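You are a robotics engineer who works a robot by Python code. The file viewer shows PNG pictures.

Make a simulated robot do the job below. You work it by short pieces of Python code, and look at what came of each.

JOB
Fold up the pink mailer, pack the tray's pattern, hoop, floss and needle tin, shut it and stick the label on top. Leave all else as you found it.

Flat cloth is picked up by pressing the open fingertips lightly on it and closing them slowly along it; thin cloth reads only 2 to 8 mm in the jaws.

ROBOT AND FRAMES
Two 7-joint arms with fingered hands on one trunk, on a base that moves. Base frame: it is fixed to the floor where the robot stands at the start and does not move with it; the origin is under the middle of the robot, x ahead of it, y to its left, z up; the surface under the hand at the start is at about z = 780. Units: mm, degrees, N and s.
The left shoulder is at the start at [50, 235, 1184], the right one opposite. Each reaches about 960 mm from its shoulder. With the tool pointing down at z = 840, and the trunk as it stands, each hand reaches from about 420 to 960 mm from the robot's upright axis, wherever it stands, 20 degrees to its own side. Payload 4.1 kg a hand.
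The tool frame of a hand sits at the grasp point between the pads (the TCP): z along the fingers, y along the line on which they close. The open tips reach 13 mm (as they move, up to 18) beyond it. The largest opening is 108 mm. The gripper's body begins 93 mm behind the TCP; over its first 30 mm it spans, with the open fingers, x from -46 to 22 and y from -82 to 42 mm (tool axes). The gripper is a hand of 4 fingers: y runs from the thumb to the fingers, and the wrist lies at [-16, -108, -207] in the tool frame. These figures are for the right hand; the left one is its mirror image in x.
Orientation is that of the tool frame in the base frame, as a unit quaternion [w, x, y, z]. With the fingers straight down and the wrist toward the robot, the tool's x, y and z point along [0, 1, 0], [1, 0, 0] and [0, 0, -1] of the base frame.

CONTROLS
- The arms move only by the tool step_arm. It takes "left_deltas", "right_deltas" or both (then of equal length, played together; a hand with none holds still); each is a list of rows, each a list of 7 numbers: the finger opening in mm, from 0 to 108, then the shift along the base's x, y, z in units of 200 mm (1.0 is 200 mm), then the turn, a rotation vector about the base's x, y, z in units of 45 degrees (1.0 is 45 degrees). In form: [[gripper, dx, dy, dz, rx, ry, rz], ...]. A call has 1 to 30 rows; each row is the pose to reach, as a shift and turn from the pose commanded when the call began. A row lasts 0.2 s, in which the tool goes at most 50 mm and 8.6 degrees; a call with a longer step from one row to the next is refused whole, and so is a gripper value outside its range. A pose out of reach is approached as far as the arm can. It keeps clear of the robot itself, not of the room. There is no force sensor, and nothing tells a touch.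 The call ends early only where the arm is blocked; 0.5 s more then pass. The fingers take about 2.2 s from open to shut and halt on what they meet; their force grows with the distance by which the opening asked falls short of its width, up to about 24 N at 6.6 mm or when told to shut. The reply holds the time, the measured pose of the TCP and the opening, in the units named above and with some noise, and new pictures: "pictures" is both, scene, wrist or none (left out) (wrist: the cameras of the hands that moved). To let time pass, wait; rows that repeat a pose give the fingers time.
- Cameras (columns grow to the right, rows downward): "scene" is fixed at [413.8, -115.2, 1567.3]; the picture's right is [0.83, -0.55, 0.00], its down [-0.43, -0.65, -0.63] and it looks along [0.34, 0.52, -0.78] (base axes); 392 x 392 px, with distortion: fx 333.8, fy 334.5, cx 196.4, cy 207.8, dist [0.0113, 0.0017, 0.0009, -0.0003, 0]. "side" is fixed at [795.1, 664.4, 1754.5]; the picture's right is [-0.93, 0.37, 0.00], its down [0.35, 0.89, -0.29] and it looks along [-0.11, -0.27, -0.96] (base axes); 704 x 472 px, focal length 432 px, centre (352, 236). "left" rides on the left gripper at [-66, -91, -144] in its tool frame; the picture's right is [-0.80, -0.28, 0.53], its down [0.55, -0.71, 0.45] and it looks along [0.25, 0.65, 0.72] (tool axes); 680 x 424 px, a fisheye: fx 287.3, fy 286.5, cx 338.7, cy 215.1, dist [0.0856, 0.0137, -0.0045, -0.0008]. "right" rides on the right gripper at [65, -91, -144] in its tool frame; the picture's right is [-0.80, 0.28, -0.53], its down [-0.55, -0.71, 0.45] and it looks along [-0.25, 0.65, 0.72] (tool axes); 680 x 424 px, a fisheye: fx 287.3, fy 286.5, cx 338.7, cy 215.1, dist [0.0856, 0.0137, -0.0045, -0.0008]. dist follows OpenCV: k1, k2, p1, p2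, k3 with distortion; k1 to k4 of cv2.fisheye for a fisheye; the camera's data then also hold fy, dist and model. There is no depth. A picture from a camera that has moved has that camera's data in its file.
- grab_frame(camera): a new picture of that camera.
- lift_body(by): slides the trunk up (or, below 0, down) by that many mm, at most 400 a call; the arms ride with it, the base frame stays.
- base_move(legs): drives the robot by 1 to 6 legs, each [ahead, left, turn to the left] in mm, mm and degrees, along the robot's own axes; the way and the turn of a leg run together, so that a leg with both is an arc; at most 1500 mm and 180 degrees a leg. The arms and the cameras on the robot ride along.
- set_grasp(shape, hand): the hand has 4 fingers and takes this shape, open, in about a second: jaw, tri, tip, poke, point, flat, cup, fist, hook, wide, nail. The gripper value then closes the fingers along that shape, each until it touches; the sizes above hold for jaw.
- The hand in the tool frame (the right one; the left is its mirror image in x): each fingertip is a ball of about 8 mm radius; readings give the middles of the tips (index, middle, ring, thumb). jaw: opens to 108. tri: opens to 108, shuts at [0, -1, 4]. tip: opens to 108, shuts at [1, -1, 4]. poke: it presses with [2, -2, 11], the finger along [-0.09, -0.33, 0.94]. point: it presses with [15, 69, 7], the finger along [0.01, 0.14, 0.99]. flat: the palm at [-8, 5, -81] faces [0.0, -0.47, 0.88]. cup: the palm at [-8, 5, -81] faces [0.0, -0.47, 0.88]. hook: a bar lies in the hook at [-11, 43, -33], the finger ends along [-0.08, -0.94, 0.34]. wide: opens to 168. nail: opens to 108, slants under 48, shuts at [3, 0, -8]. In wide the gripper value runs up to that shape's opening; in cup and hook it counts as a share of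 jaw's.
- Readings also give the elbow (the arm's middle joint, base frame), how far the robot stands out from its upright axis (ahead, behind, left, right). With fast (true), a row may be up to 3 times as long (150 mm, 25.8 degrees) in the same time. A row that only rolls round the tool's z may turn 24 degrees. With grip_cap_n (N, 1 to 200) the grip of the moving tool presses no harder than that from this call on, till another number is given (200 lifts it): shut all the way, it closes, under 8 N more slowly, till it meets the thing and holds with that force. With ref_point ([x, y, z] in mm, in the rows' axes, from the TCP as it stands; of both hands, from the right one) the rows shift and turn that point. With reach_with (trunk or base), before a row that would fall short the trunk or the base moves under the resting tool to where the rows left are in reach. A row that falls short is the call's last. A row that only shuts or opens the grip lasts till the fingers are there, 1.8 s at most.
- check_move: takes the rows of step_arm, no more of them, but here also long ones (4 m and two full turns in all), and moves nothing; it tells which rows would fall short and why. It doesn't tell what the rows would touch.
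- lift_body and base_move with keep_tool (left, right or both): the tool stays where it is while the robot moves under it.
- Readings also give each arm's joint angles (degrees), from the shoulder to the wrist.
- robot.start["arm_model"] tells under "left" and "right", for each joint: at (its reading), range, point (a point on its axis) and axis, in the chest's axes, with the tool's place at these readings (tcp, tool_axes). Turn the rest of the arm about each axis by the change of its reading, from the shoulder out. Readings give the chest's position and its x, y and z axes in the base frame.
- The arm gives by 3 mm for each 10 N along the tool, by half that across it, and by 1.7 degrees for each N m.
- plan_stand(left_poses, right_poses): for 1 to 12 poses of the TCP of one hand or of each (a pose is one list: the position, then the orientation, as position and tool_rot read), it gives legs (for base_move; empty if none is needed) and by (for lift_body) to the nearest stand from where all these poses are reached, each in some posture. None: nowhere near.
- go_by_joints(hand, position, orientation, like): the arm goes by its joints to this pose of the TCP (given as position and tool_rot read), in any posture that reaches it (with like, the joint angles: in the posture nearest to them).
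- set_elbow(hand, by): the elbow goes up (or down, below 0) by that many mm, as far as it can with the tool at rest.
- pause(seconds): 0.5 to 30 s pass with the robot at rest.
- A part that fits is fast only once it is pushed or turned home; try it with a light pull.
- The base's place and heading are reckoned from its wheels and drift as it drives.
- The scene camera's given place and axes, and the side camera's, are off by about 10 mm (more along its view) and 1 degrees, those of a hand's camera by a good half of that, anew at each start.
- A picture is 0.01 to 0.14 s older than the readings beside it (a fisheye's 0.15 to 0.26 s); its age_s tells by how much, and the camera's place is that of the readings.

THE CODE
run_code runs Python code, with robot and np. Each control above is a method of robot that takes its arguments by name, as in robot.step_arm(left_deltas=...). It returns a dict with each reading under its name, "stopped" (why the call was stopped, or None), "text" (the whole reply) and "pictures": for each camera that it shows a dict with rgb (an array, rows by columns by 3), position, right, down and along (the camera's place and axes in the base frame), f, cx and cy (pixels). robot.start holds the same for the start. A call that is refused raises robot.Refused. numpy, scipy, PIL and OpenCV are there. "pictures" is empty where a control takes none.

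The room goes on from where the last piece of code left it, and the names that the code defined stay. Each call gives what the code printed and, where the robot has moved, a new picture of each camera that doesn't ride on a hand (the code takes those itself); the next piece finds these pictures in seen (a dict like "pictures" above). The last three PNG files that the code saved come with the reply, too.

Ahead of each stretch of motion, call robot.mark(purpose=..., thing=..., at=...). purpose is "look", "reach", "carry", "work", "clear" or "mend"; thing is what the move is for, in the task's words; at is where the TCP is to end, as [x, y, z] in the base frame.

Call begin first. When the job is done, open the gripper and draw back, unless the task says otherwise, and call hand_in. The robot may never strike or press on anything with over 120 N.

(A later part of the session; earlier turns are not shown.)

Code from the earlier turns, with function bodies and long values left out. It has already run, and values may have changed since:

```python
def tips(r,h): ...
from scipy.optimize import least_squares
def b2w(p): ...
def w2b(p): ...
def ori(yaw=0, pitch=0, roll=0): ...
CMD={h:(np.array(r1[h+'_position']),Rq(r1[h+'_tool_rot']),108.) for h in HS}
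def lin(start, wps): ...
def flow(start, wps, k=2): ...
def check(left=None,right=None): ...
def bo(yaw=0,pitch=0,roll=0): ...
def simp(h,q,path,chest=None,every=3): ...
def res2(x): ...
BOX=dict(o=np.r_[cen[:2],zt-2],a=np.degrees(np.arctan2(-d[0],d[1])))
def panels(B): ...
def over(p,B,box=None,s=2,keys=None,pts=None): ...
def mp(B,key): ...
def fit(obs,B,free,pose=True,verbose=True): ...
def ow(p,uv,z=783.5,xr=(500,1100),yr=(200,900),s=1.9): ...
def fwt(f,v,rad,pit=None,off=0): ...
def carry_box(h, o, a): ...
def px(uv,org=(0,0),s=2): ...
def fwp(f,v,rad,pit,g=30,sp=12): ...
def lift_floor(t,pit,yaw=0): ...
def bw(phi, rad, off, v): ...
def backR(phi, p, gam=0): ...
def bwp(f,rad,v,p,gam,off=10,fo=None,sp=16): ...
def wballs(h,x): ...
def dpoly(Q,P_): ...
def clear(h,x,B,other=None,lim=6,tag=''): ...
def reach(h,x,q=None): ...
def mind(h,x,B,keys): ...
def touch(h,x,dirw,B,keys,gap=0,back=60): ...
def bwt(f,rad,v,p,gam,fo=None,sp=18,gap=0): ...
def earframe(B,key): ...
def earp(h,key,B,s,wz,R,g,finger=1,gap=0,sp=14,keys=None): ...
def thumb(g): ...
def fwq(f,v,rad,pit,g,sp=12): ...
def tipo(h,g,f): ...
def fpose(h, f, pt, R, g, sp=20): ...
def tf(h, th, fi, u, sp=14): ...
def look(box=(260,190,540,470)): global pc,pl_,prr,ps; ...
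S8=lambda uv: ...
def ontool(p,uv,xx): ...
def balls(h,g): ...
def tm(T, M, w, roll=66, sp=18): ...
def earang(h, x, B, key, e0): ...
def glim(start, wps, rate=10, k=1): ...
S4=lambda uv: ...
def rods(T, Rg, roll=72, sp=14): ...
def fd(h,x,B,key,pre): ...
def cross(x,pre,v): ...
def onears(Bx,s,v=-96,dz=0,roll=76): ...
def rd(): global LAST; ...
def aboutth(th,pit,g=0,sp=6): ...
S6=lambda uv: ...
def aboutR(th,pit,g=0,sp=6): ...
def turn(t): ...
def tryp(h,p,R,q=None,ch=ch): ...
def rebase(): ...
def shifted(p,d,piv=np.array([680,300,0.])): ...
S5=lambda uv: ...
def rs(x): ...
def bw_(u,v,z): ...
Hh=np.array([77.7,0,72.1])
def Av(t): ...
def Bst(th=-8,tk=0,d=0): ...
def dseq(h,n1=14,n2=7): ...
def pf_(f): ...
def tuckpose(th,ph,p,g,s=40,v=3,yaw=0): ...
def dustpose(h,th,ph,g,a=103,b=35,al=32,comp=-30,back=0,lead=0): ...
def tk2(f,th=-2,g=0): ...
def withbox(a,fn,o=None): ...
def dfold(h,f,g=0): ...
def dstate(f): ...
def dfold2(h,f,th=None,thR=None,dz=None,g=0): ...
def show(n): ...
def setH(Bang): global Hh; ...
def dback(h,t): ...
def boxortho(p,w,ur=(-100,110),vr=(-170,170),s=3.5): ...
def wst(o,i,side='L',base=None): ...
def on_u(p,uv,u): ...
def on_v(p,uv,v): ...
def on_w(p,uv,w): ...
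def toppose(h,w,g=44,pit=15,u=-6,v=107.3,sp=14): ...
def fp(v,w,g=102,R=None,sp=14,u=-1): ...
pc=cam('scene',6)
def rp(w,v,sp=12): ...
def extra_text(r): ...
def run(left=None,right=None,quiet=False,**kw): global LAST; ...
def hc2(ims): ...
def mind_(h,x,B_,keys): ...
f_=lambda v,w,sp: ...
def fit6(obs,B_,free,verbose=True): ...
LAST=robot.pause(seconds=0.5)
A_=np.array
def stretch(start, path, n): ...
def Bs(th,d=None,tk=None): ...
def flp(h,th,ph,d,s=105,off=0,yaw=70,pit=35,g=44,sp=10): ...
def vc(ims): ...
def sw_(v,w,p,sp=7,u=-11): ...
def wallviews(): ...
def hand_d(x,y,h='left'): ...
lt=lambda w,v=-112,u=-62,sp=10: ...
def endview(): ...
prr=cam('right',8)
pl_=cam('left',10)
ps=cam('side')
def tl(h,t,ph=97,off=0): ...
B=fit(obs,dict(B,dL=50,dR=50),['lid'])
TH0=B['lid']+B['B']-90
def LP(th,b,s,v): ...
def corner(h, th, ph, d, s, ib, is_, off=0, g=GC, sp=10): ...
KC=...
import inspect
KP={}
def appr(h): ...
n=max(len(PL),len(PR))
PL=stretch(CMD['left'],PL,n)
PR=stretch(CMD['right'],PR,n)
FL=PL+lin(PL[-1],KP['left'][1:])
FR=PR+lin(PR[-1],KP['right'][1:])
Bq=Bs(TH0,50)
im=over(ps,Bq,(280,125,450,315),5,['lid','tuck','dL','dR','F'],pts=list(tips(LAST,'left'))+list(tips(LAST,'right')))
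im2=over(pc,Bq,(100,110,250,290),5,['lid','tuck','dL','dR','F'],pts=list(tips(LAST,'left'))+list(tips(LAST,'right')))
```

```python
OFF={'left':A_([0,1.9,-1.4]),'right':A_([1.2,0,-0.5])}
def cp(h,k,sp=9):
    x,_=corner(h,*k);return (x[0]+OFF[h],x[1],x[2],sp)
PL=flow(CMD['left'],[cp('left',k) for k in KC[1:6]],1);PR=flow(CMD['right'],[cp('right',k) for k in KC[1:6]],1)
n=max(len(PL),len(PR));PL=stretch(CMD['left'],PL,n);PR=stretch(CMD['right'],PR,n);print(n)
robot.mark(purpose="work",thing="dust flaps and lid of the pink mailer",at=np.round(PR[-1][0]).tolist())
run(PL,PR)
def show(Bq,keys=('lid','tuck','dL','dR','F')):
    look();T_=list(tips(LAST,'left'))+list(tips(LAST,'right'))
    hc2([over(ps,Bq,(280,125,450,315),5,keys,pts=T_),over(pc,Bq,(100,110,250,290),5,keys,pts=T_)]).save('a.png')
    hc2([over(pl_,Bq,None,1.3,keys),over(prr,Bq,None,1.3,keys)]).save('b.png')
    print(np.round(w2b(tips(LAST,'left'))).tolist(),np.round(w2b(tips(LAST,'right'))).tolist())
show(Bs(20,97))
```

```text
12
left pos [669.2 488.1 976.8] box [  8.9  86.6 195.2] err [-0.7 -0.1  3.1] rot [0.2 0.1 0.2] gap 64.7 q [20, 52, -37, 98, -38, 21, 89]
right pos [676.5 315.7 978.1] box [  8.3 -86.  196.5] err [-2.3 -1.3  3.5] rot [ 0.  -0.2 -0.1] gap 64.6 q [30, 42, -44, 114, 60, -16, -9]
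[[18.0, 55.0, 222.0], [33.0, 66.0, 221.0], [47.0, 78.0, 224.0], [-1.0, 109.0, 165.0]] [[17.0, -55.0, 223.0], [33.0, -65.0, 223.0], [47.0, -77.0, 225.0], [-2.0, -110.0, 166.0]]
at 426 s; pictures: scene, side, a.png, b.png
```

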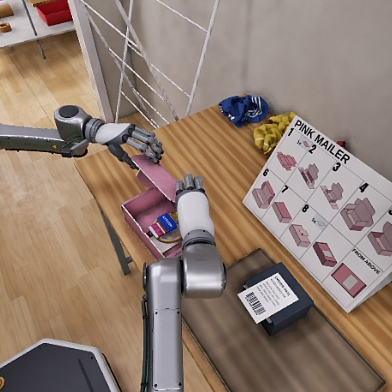

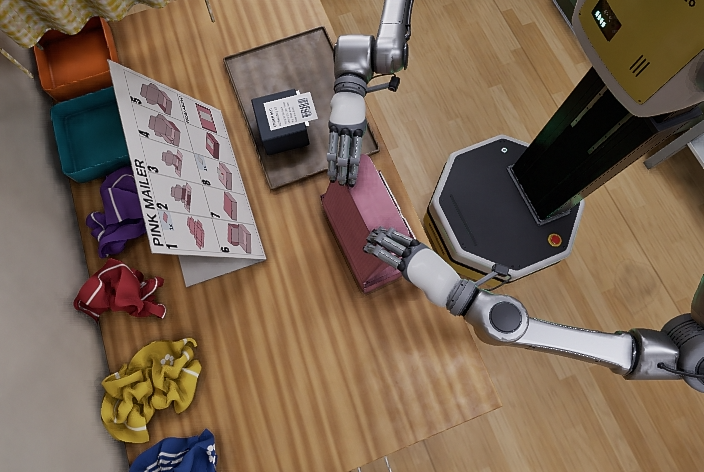

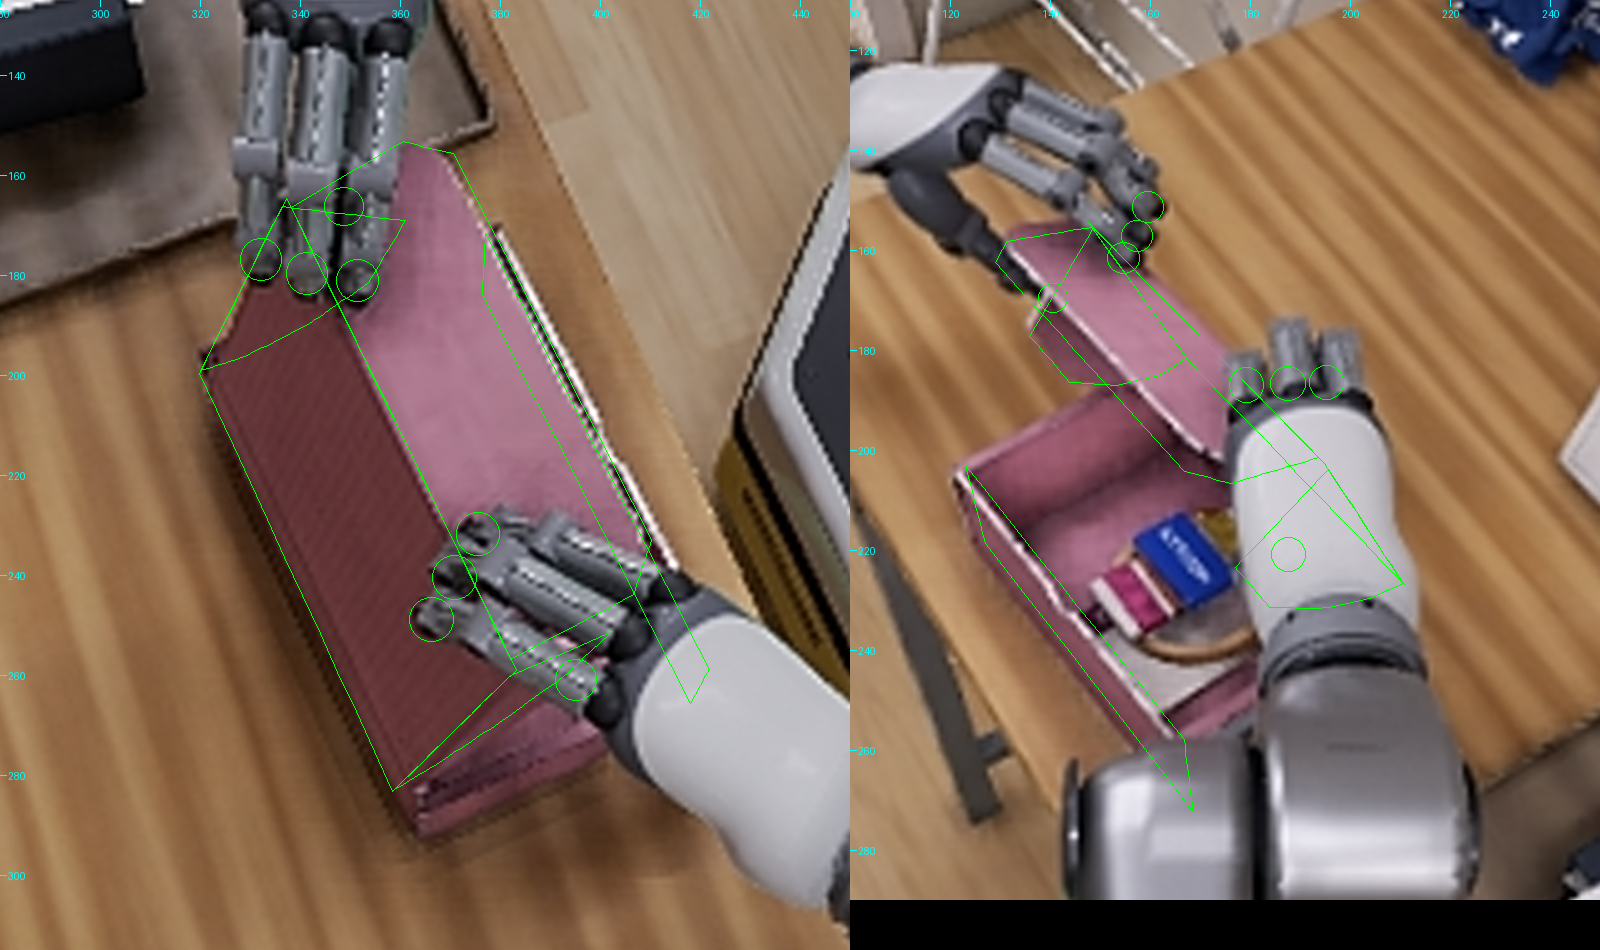

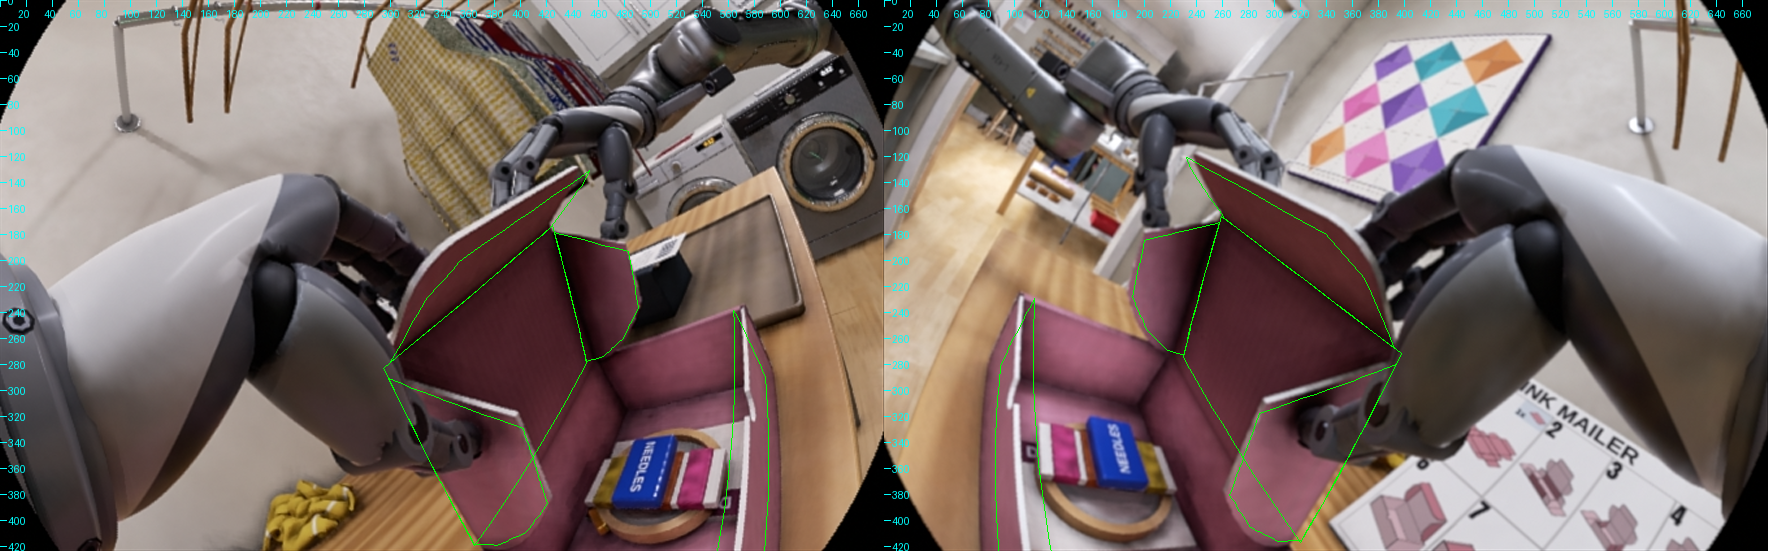

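```python
o2=(280,125)
obs=[(ps,('F',1),px((497,228),o2,5)),(pc,('F',2),px((957-850,472),(100,110),5)),(pl_,('F',1),A_([742,309])/1.3),(prr,('F',2),A_([1021-884,297])/1.3),
     (pl_,('lid',1),A_([551,229])/1.3),(prr,('lid',2),A_([1222-884,214])/1.3)]
print(BOX)
```

```text
{'o': array([664.3, 401.2, 781.6]), 'a': np.float64(2.611215384184275)}
at 426 s; pictures: none, as the robot has not moved
```

```python
B=fit(obs,B,['lid'])
print(B['lid']+B['B']-90)
TH=B['lid']
print(np.round(w2b(tips(LAST,'left'))).tolist(),np.round(w2b(tips(LAST,'right'))).tolist())
for h in('left','right'):
    for k in KC[5:]:
        x=cp(h,k);print(h,k[0],mind_(h,x,Bs(k[0],97),['d'+h[0].upper(),'tuck','lid','o'+h[0].upper()]))
```

```text
{'o': array([657.4, 401. , 781.6]), 'a': np.float64(3.068289828462785)} {'F': 91.4, 'B': 90.0, 'eFL': 90.0, 'eFR': 85.8, 'eBL': 90.0, 'lid': 17.3, 'oL': 90.0, 'iL': 180.0, 'eBR': 84.2, 'oR': 90.0, 'iR': 180.0, 'tuck': 51.0, 'dL': 50.0, 'dR': 50.0} 
res [-0.1 -0.  -1.6  0.4 -1.2 -1.7  4.2 -1.7 -0.5 -4.2  0.1 -0.4]
17.30001746139598
[[25.0, 55.0, 222.0], [40.0, 66.0, 221.0], [55.0, 78.0, 224.0], [6.0, 109.0, 165.0]] [[23.0, -55.0, 223.0], [39.0, -66.0, 223.0], [53.0, -78.0, 225.0], [4.0, -111.0, 166.0]]
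left 20 {'dL': (1, 'ttip'), 'tuck': (-2, 'itip'), 'lid': (4, 'itip'), 'oL': (79, 'ttip')}
left 32 {'dL': (1, 'ttip'), 'tuck': (-1, 'itip'), 'lid': (-1, 'itip'), 'oL': (59, 'ttip')}
left 43 {'dL': (1, 'ttip'), 'tuck': (3, 'i2'), 'lid': (-1, 'itip'), 'oL': (38, 'ttip')}
left 55 {'dL': (1, 'ttip'), 'tuck': (13, 'i2'), 'lid': (-2, 'itip'), 'oL': (17, 'ttip')}
right 20 {'dR': (-1, 'ttip'), 'tuck': (-1, 'itip'), 'lid': (4, 'itip'), 'oR': (80, 'ttip')}
right 32 {'dR': (-1, 'ttip'), 'tuck': (0, 'itip'), 'lid': (0, 'itip'), 'oR': (60, 'ttip')}
right 43 {'dR': (-1, 'ttip'), 'tuck': (4, 'i2'), 'lid': (0, 'itip'), 'oR': (39, 'ttip')}
right 55 {'dR': (-1, 'ttip'), 'tuck': (14, 'i2'), 'lid': (0, 'itip'), 'oR': (18, 'ttip')}
at 426 s; pictures: none, as the robot has not moved
```

```python
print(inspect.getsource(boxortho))
ims=[]
for p in(pl_,prr):
    for w in (4,22):
        ims.append(boxortho(p,w,(-90,90),(-110,110),3))
hc2(ims[:2]).save('a.png');hc2(ims[2:]).save('b.png')
```

```text
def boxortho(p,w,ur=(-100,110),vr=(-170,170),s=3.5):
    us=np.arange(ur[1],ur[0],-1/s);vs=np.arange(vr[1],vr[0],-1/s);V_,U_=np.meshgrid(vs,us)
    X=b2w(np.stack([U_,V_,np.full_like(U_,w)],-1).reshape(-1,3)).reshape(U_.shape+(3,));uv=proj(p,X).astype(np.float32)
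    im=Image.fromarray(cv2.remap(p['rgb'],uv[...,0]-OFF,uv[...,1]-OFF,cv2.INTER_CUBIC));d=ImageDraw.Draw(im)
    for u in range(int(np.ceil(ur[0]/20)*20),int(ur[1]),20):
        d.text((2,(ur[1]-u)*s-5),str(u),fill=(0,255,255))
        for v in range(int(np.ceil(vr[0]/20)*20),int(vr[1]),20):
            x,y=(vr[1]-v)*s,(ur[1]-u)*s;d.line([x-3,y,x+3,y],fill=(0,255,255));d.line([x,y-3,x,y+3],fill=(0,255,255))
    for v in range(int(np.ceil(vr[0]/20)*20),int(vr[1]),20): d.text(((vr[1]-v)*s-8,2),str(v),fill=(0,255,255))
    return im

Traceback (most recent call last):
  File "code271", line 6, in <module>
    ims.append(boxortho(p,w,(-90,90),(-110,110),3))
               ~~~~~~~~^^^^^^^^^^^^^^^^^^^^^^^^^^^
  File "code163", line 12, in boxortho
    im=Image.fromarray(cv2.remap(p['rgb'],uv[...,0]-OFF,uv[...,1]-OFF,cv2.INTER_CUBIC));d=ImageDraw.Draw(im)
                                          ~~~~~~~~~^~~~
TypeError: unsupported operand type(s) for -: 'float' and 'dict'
at 426 s; pictures: none, as the robot has not moved
```

```python
HOFF=OFF
def cp(h,k,sp=9):
    x,_=corner(h,*k);return (x[0]+HOFF[h],x[1],x[2],sp)
import types
```

```text
at 426 s; pictures: none, as the robot has not moved
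```

```python
OFF=0.0
ims=[]
for p in(pl_,prr):
    for w in (4,22):
        ims.append(boxortho(p,w,(-90,90),(-110,110),3))
hc2(ims[:2]).save('a.png');hc2(ims[2:]).save('b.png')
```

```text
at 426 s; pictures: a.png, b.png
```

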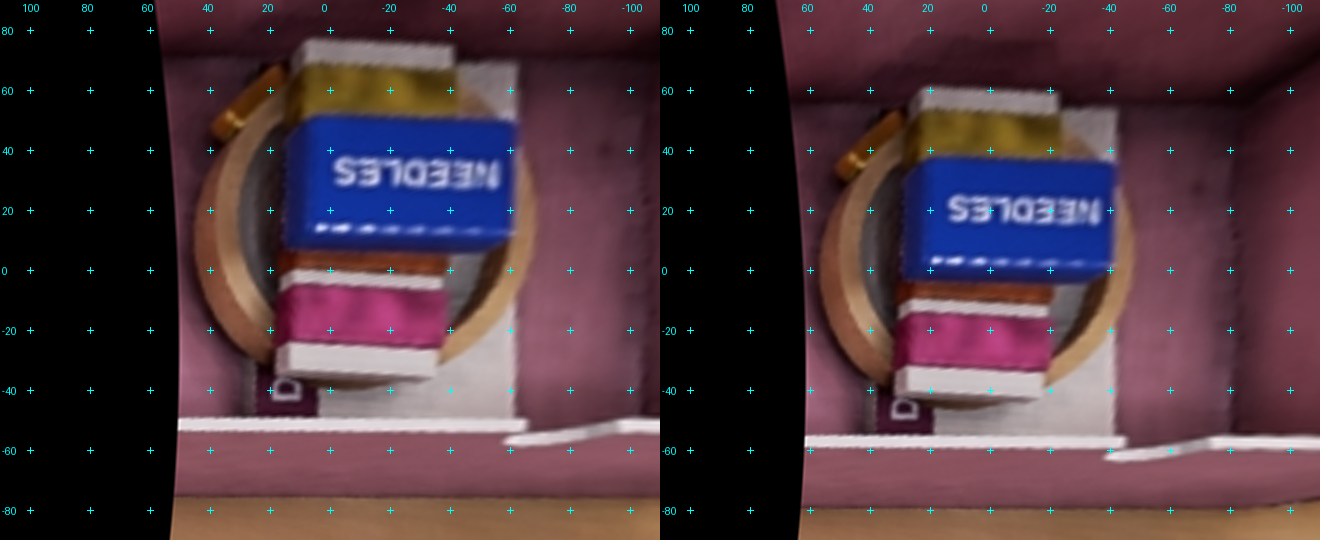

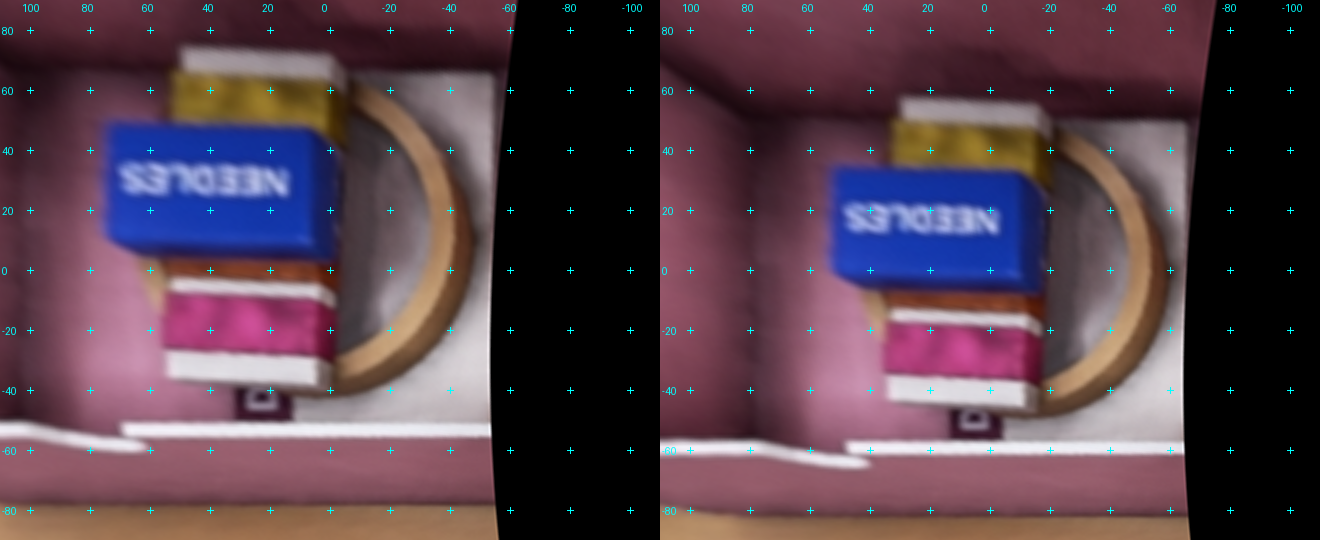

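```python
B['lid']=17.5
K2=[KC[6],KC[7],(52,97,35.5,101,8.7,125,0)]
PL=flow(CMD['left'],[cp('left',k) for k in K2],1);PR=flow(CMD['right'],[cp('right',k) for k in K2],1)
n=max(len(PL),len(PR));PL=stretch(CMD['left'],PL,n);PR=stretch(CMD['right'],PR,n);print(n)
clear('left',PL[-1],Bs(52,97),PR[-1]);clear('right',PR[-1],Bs(52,97))
robot.mark(purpose="work",thing="lid of the pink mailer",at=np.round(PR[-1][0]).tolist())
run(PL,PR)
show(Bs(52,97))
```

```text
10
 lid:itip -2; dL:ttip 1
 lid:itip -0; dR:ttip -1
left pos [631.5 481.2 915.8] box [-21.6  81.5 134.2] err [ 0.3 -0.8  1.8] rot [ 0.1 -0.3  0.2] gap 63.3 q [21, 52, -41, 94, -41, 32, 87]
right pos [638.7 319.2 917.4] box [-23.1 -80.7 135.8] err [-2.3 -0.4  2.5] rot [ 0.  -0.1  0.1] gap 64.1 q [58, 54, -89, 111, 71, 12, -6]
[[-19.0, 47.0, 158.0], [-3.0, 56.0, 155.0], [12.0, 68.0, 156.0], [-28.0, 110.0, 105.0]] [[-19.0, -46.0, 159.0], [-2.0, -54.0, 158.0], [12.0, -65.0, 158.0], [-30.0, -109.0, 107.0]]
at 429 s; pictures: scene, side, a.png, b.png
```

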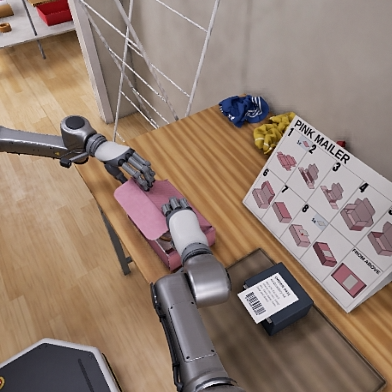

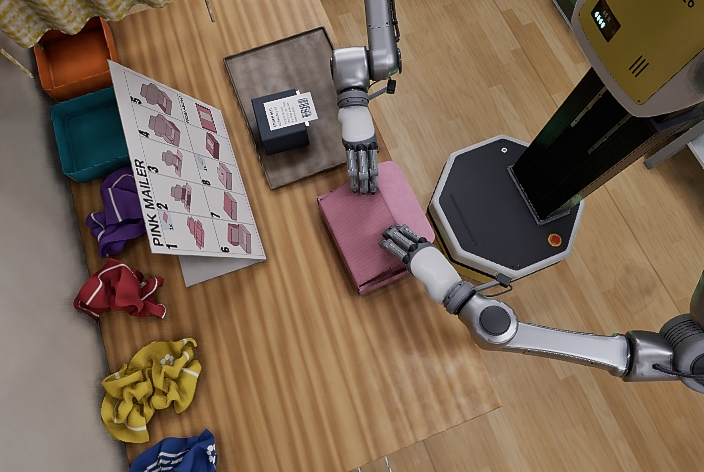

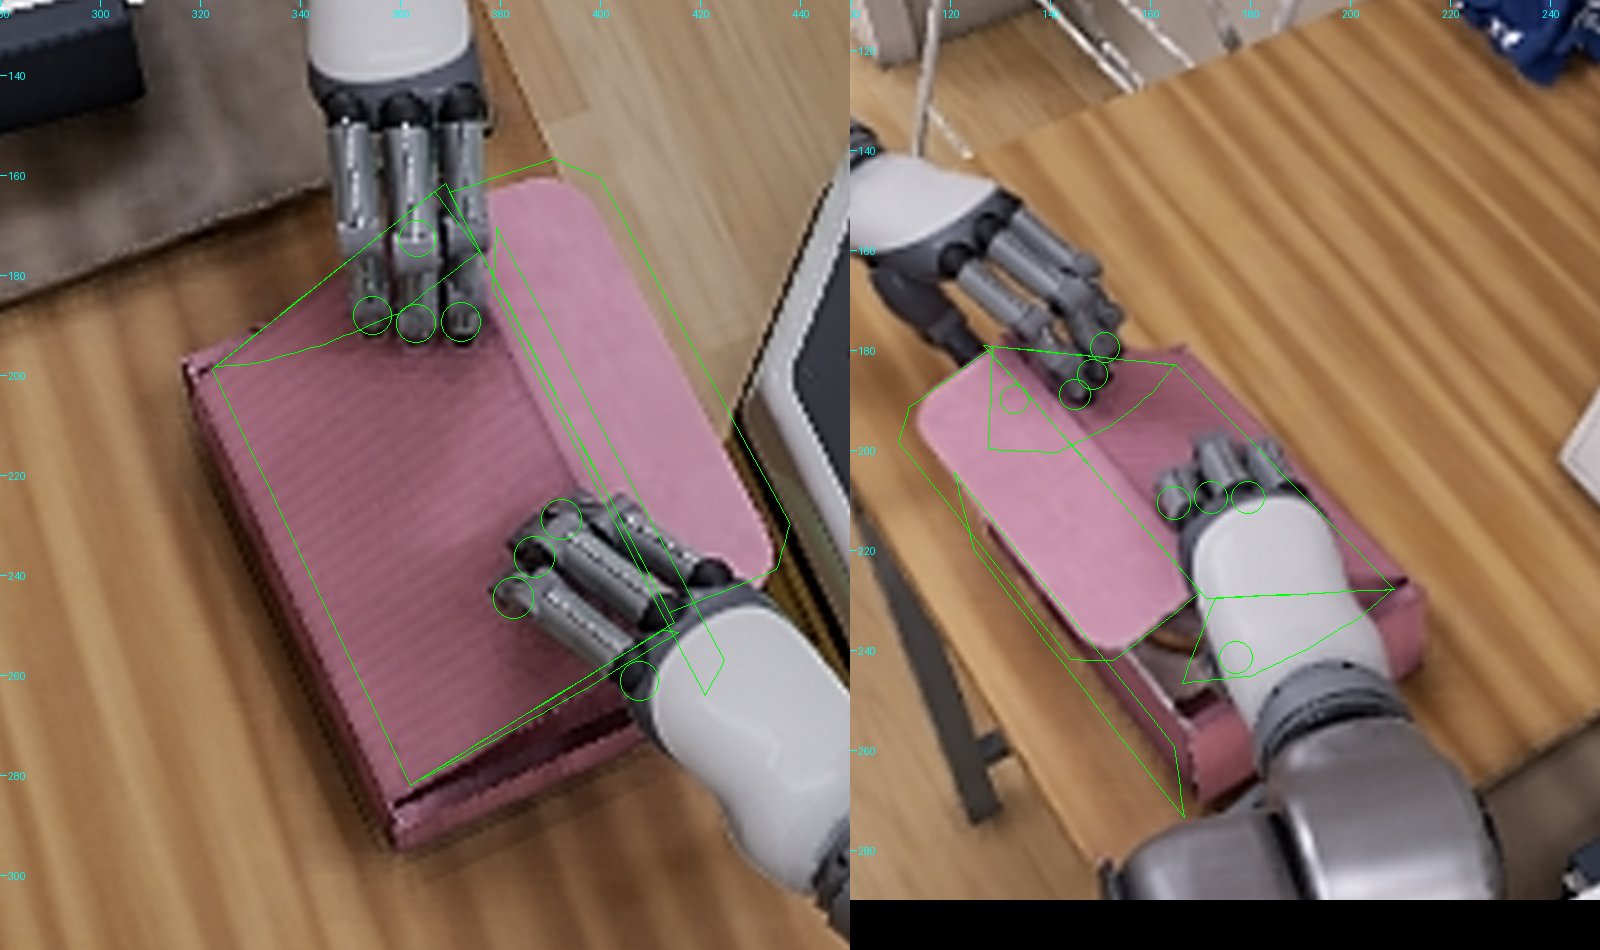

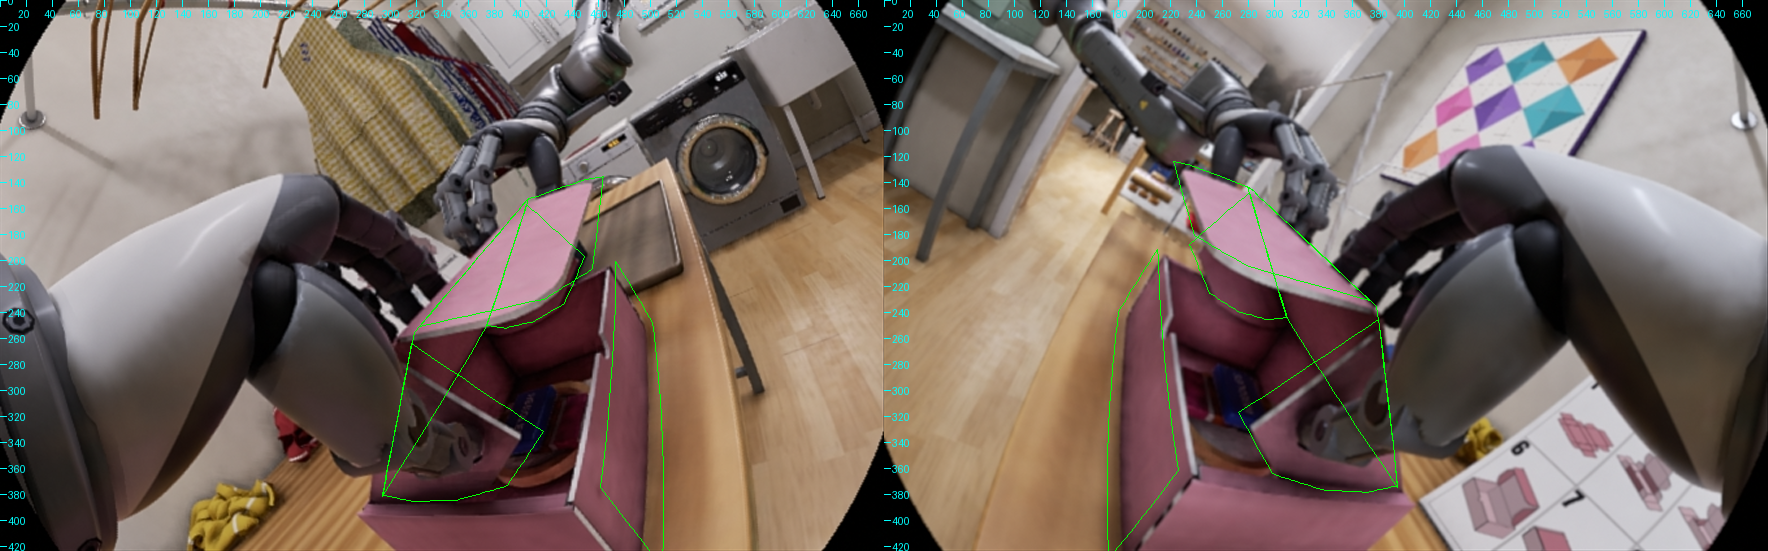

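```python
obs=[(pl_,('F',1),A_([611,268])/1.3),(pl_,('F',2),A_([570,503])/1.3),(prr,('F',2),A_([1165-884,259])/1.3),(prr,('F',1),A_([1195-884,478])/1.3),
     (ps,('oL',3),px((398,851),o2,5)),(pl_,('lid',1),A_([527,203])/1.3),(prr,('lid',2),A_([1247-884,193])/1.3),(pc,('lid',2),px((990-850,353),(100,110),5))]
B['lid']=55;B=fit(obs,B,['lid'])
B['dL']=B['dR']=95
keys=('lid','tuck','dL','dR','F')
T_=list(tips(LAST,'left'))+list(tips(LAST,'right'))
hc2([over(ps,B,(280,125,450,315),5,keys,pts=T_),over(pc,B,(100,110,250,290),5,keys,pts=T_)]).save('a.png')
hc2([over(pl_,B,None,1.3,keys),over(prr,B,None,1.3,keys)]).save('b.png')
print(np.round(w2b(tips(LAST,'left'))).tolist(),np.round(w2b(tips(LAST,'right'))).tolist())
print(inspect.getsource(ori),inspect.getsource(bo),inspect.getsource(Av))
```

```text
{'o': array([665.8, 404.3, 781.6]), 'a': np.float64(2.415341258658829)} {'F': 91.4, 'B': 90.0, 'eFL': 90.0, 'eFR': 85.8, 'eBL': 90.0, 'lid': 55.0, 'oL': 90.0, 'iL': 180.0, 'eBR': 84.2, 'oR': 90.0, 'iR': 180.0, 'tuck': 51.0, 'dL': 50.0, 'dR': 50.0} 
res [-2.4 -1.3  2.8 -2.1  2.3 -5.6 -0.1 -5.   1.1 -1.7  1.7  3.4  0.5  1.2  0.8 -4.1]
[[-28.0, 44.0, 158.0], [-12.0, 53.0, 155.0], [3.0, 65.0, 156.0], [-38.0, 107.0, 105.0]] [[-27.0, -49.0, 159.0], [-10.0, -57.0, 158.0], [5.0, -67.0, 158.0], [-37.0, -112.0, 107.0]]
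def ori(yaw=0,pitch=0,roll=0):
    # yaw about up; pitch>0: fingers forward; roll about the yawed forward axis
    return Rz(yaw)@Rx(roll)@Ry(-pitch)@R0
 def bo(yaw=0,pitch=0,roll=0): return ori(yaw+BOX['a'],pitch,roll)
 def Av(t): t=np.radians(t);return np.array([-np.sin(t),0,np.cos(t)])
at 429 s; pictures: a.png, b.png
```

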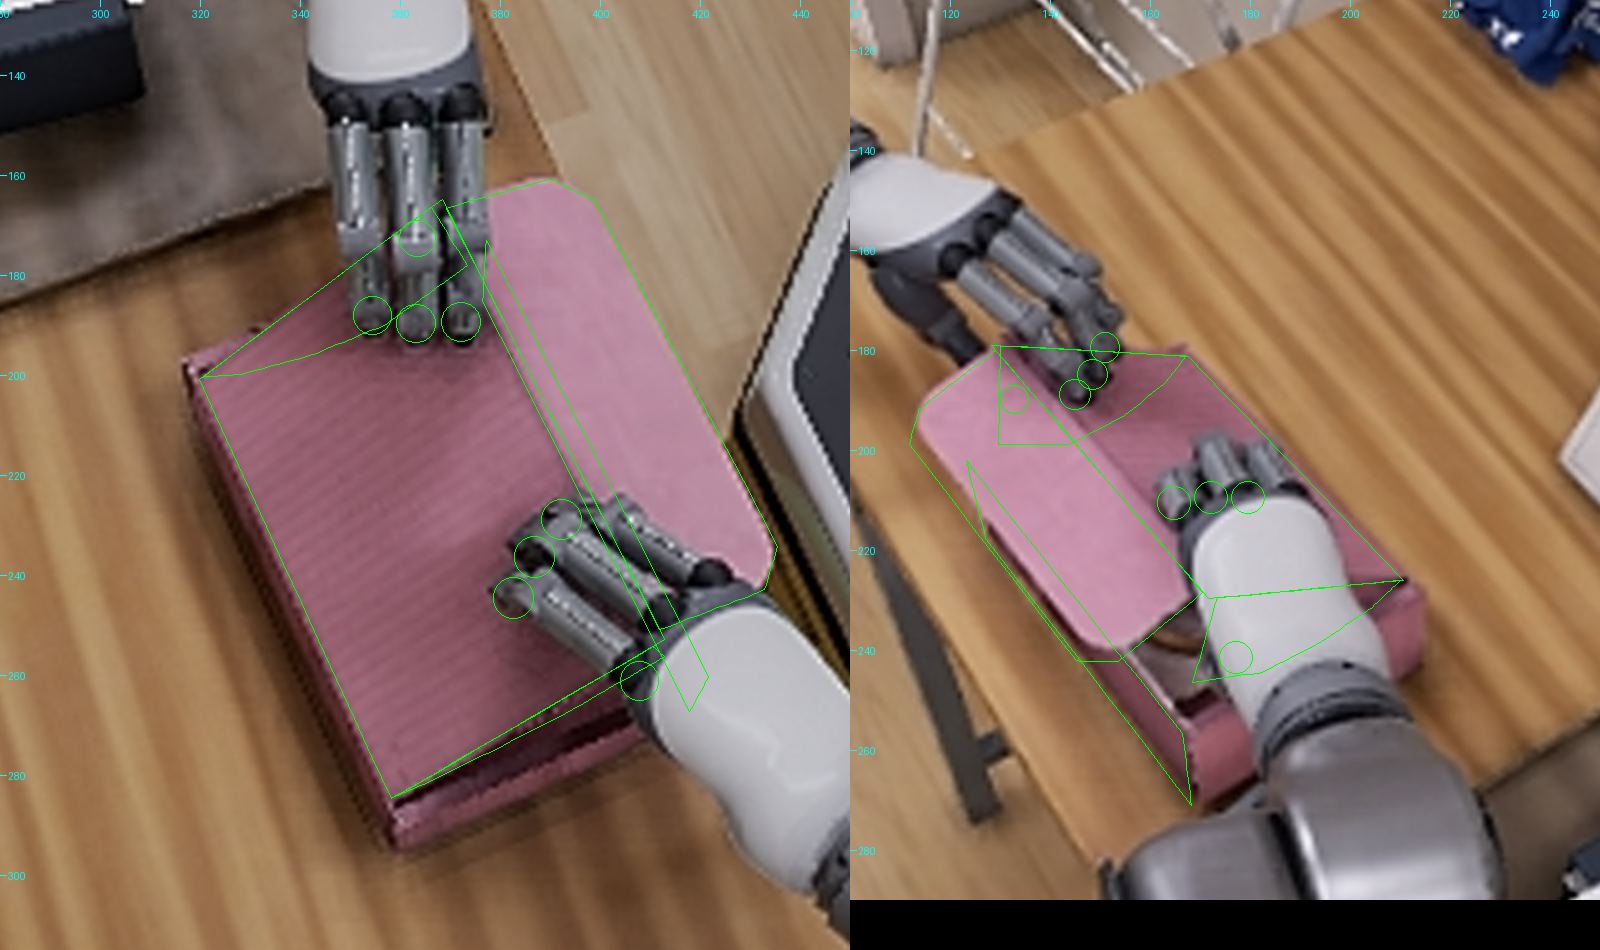

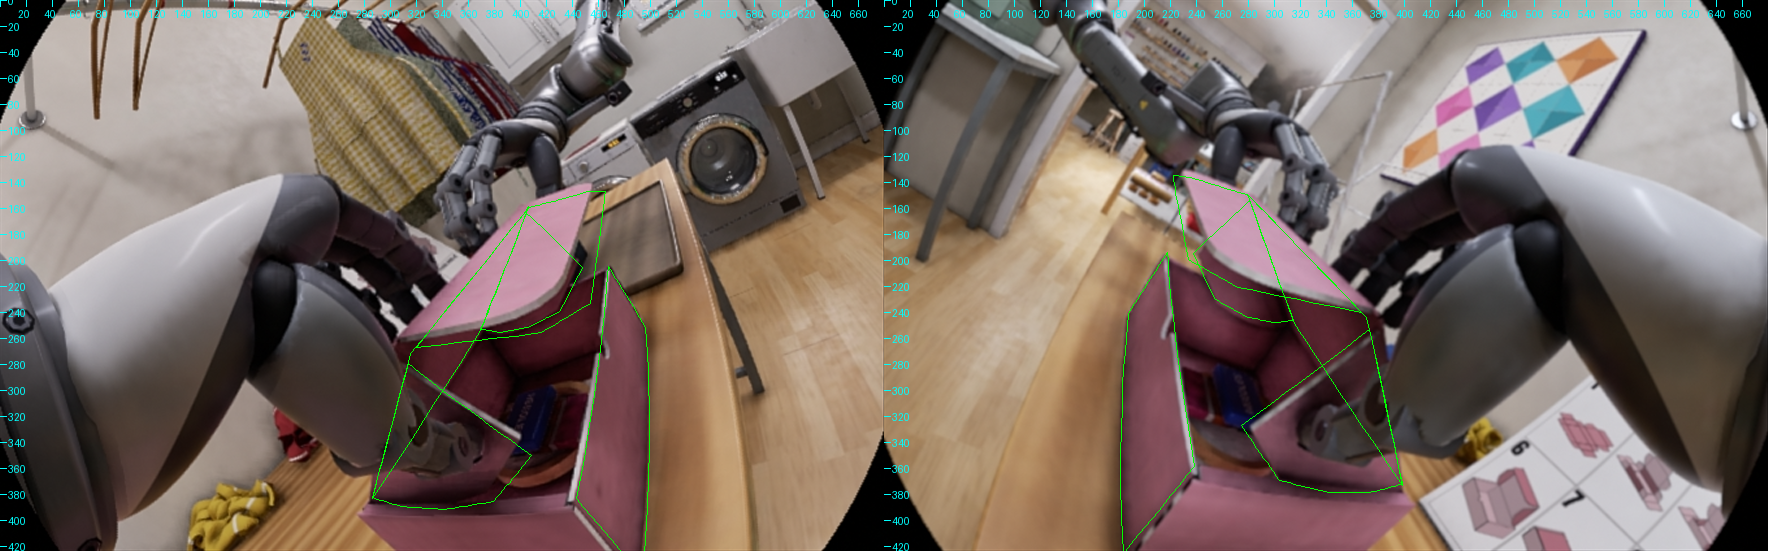

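```python
TH=53.3;B['lid']=TH;B['dL']=B['dR']=92
def two(h,T_,I_,f='i',sp=10):
    # pose with the thumb ball at T_ and fingertip f at I_ (box frame); solves yaw, pitch and opening
    D=A_(I_,float)-T_;sg=1 if h=='left' else -1
    s_=least_squares(lambda x:ori(x[0],x[1])@(tipo(h,x[2],f)-tipo(h,x[2],'t'))-D,[-sg*50,35,60],diff_step=1e-3);R=bo(*s_.x[:2]);g=s_.x[2]
    return (b2w(A_(T_,float))-R@tipo(h,g,'t'),R,g,sp),s_.x
def tk(th,ph,t,g,v=-18,yaw=14,b=10.2,off=0,sp=10):
    # right thumb on the tuck's outer face at t from the crease, the index ball b above the lid
    T_=Hh+144*Av(th)+t*Av(th+ph)+(9.2+off)*Av(th+ph-90)+[0,v,0];e=tipo('right',g,'i')-tipo('right',g,'t');nb=Av(th-90)
    s_=least_squares(lambda x:(T_+ori(yaw,x[0])@e-Hh)@nb-b,[10]);R=bo(yaw,s_.x[0]);I_=T_+ori(yaw,s_.x[0])@e
    return (b2w(T_)-R@tipo('right',g,'t'),R,g,sp),(round(s_.x[0]),'s',round((I_-Hh)@Av(th)),np.round(T_).tolist(),np.round(I_).tolist())
XL,yp=two('left',A_([-36,111,80.2]),LP(TH,9,131,46));print(yp,'wrist',w2b(XL[0]+XL[1]@A_([16,-108,-207])))
clear('left',XL,Bs(TH,95))
GT=50
KT=[(TH,51,41,GT,-18,14,15,7),(TH,51,41,GT,-18,14,12,0),(TH,70,41,GT),(TH,90,41,GT),(TH,111,41,GT),(60,111,40,GT),(67,109,39,GT)]
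for k in KT:
    x,inf=tk(*k);print(k[:2],inf,hand_d(XL,x));clear('right',x,Bs(k[0],92,k[1]),XL)
```

```text
[-68.1  51.3  86.2] wrist [-100.7  299.8  166.5]
 lid:itip -0; tuck:i2 5; eFL:ttip 4; dL:ttip 2; oL:ttip -1; iL:ttip -2
(53.3, 51) (1, 's', 134, [-85.0, -18.0, 164.0], [-25.0, 10.0, 165.0]) ('itip', 'itip', 21)
 lid:itip 6
(53.3, 51) (3, 's', 130, [-83.0, -18.0, 157.0], [-23.0, 10.0, 160.0]) ('itip', 'itip', 21)
 lid:itip 3; tuck:ttip 0; HAND:itip-itip 21
(53.3, 70) (12, 's', 127, [-81.0, -18.0, 143.0], [-22.0, 9.0, 156.0]) ('itip', 'i2', 21)
 lid:itip 1; tuck:ttip 0; HAND:i2-itip 21
(53.3, 90) (20, 's', 120, [-73.0, -18.0, 131.0], [-16.0, 9.0, 152.0]) ('itip', 'i2', 22)
 lid:itip 1; tuck:ttip 0
(53.3, 111) (21, 's', 106, [-61.0, -18.0, 121.0], [-5.0, 9.0, 144.0]) ('itip', 'i2', 27)
 lid:itip 1; tuck:ttip -0
(60, 111) (25, 's', 104, [-66.0, -18.0, 106.0], [-11.0, 8.0, 133.0]) ('itip', 'i1', 24)
 lid:itip 1; tuck:ttip -0
(67, 109) (30, 's', 105, [-70.0, -18.0, 90.0], [-18.0, 8.0, 122.0]) ('itip', 'i1', 24)
 lid:itip 1; tuck:ttip 0
at 429 s; pictures: none, as the robot has not moved
```

```python
def ho(h,x,sp=None): return (x[0]+HOFF[h],x[1],x[2],sp or x[3])
W=[fpose('right','i',A_([-20,-56,186.]),bo(60,32),61,16),
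   fpose('right','t',A_([-62,-104,172.]),bo(43,18),56,22),
   fpose('right','t',A_([-82,-52,178.]),bo(24,5),52,22),
   ho('right',tk(*KT[0])[0],16)]
PR=flow(CMD['right'],W,1)
PL=stretch(CMD['left'],lin(CMD['left'],[ho('left',XL,3)]),len(PR))
for i,x in enumerate(PR):
    print(i,np.round(w2b(x[0]+x[1]@tipo('right',x[2],'t'))),mind_('right',x,Bs(TH,89,51),['dR','tuck','lid']),hand_d(PL[i],x),mind_('left',PL[i],Bs(TH,95,51),['lid','oL','dL']))
FR=PR+flow(PR[-1],[ho('right',tk(*k)[0],8) for k in KT[1:]],1)
check(PL,FR)
q=simp('right',np.array(LAST['right_joint angles']),FR)
```

```text
0 [ -36. -114.  119.] {'dR': (0, 'ttip'), 'tuck': (10, 'itip'), 'lid': (7, 'itip')} ('itip', 'itip', 82) {'lid': (-4, 'itip'), 'oL': (21, 'ttip'), 'dL': (-2, 'ttip')}
1 [ -39. -117.  133.] {'dR': (3, 'ttip'), 'tuck': (17, 'itip'), 'lid': (13, 'ttip')} ('itip', 'itip', 86) {'lid': (-4, 'itip'), 'oL': (19, 'ttip'), 'dL': (-1, 'ttip')}
2 [ -42. -117.  145.] {'dR': (4, 'ttip'), 'tuck': (12, 'ttip'), 'lid': (8, 'ttip')} ('itip', 'itip', 89) {'lid': (-4, 'itip'), 'oL': (16, 'ttip'), 'dL': (-1, 'ttip')}
3 [ -48. -114.  155.] {'dR': (6, 'ttip'), 'tuck': (5, 'ttip'), 'lid': (3, 'ttip')} ('itip', 'itip', 89) {'lid': (-3, 'itip'), 'oL': (14, 'ttip'), 'dL': (0, 'ttip')}
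4 [ -55. -109.  164.] {'dR': (12, 'ttip'), 'tuck': (4, 'ttip'), 'lid': (7, 'ttip')} ('itip', 'itip', 87) {'lid': (-3, 'itip'), 'oL': (12, 'ttip'), 'dL': (1, 'ttip')}
5 [ -62. -101.  170.] {'dR': (21, 'ttip'), 'tuck': (8, 'ttip'), 'lid': (15, 'ttip')} ('itip', 'itip', 83) {'lid': (-3, 'itip'), 'oL': (10, 'ttip'), 'dL': (1, 'ttip')}
6 [-69. -87. 174.] {'dR': (33, 'ttip'), 'tuck': (13, 'ttip'), 'lid': (23, 'ttip')} ('itip', 'itip', 74) {'lid': (-3, 'itip'), 'oL': (8, 'ttip'), 'dL': (2, 'ttip')}
7 [-76. -70. 176.] {'dR': (47, 'ttip'), 'tuck': (17, 'ttip'), 'lid': (24, 'itip')} ('itip', 'itip', 62) {'lid': (-2, 'itip'), 'oL': (6, 'ttip'), 'dL': (2, 'ttip')}
8 [-81. -53. 177.] {'dR': (61, 'rtip'), 'tuck': (19, 'ttip'), 'lid': (20, 'itip')} ('itip', 'itip', 51) {'lid': (-2, 'itip'), 'oL': (3, 'ttip'), 'dL': (3, 'ttip')}
9 [-83. -41. 173.] {'dR': (65, 'rtip'), 'tuck': (15, 'ttip'), 'lid': (15, 'itip')} ('itip', 'itip', 41) {'lid': (-2, 'itip'), 'oL': (1, 'ttip'), 'dL': (3, 'ttip')}
10 [-83. -29. 168.] {'dR': (68, 'rtip'), 'tuck': (11, 'ttip'), 'lid': (11, 'itip')} ('itip', 'itip', 32) {'lid': (-2, 'itip'), 'oL': (-1, 'ttip'), 'dL': (4, 'ttip')}
11 [-84. -18. 163.] {'dR': (73, 'rtip'), 'tuck': (6, 'ttip'), 'lid': (6, 'itip')} ('itip', 'itip', 23) {'lid': (-1, 'itip'), 'oL': (-3, 'ttip'), 'dL': (4, 'ttip')}
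23 rows: every row is in reach
left fingertips at the last pose, as now bent (base frame): [[636.0, 454.0, 933.0], [651.0, 464.0, 930.0], [665.0, 477.0, 929.0], [626.0, 507.0, 870.0]]
right fingertips at the last pose, as now bent (base frame): [[654.0, 413.0, 910.0], [658.0, 395.0, 909.0], [658.0, 376.0, 909.0], [590.0, 381.0, 869.0]]
0 [41, 50, -63, 113, 69, -11, -11] e0.000 mg 31 elbow [ 370.1 -152.5 1079. ]
3 [31, 40, -47, 121, 38, -42, 16] e0.000 mg 23 elbow [ 341.8 -113.8 1008.5]
6 [37, 30, -50, 124, 22, -73, 38] e0.000 mg 20 elbow [379.8 -48.7 997. ]
9 [47, 23, -59, 119, 20, -91, 59] e0.000 mg 24 elbow [ 429.3   12.1 1022.4]
12 [53, 23, -67, 116, 20, -92, 73] e0.000 mg 23 elbow [ 452.5   23.4 1049.6]
15 [49, 25, -75, 116, 1, -85, 78] e0.000 mg 28 elbow [ 434.4    3.7 1031.9]
18 [45, 24, -74, 113, -7, -80, 77] e0.000 mg 31 elbow [ 414.4    3.3 1008.2]
21 [37, 23, -74, 110, -21, -74, 77] e0.000 mg 34 elbow [375.5   0.8 971.6]
22 [34, 22, -73, 109, -26, -72, 78] e0.000 mg 35 elbow [360.2   0.4 959.5]
at 429 s; pictures: scene, side
```

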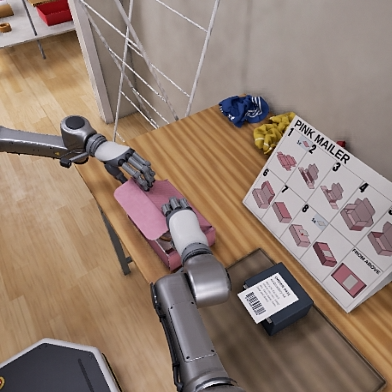

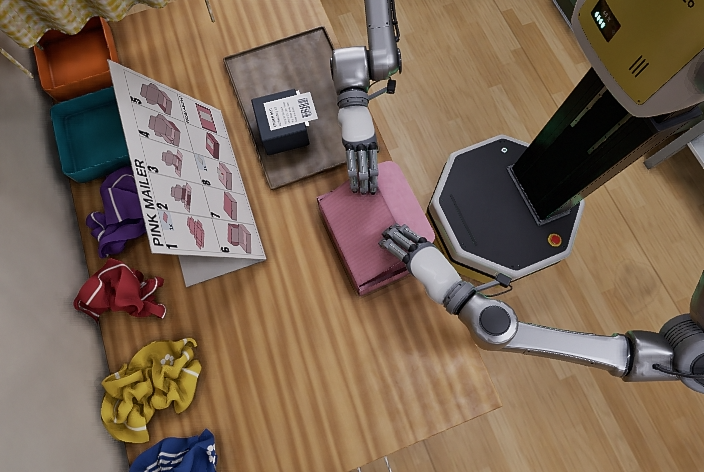

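```python
W=[fpose('right','i',A_([-19,-62,186.]),bo(60,32),61,16),
   fpose('right','t',A_([-60,-110,175.]),bo(43,18),56,22),
   fpose('right','t',A_([-82,-54,179.]),bo(24,5),52,22),
   ho('right',tk(*KT[0])[0],16)]
PR=flow(CMD['right'],W,1)
xl=ho('left',XL,3);xl=(xl[0]+[0,0,0.7],)+xl[1:]
PL=stretch(CMD['left'],lin(CMD['left'],[xl]),len(PR))
print([min(v[0] for v in mind_('right',x,Bs(TH,89,51),['dR','tuck','lid']).values()) for x in PR])
robot.mark(purpose="reach",thing="tuck flap of the pink mailer's lid",at=np.round(PR[-1][0]).tolist())
run(PL,PR)
show(Bs(TH,92,51))
```

```text
[2, 7, 9, 8, 9, 11, 15, 18, 20, 16, 11, 6]
left pos [631.7 485.6 904.3] box [-30.7  82.7 122.7] err [-0.6 -0.6  2.3] rot [ 0.5 -0.  -0. ] gap 88.9 q [14, 43, -33, 89, -35, 40, 74]
right pos [612.3 397.3 951.6] box [-53.8  -4.7 170. ] err [-1.2  2.2  2.8] rot [ 0.3 -0.1  0.3] gap 51.2 q [43, 14, -55, 115, 13, -99, 58]
[[-25.0, 46.0, 160.0], [-9.0, 53.0, 160.0], [7.0, 63.0, 163.0], [-36.0, 113.0, 81.0]] [[-23.0, 11.0, 167.0], [-20.0, -7.0, 168.0], [-15.0, -24.0, 171.0], [-86.0, -17.0, 166.0]]
at 432 s; pictures: scene, side, a.png, b.png
```

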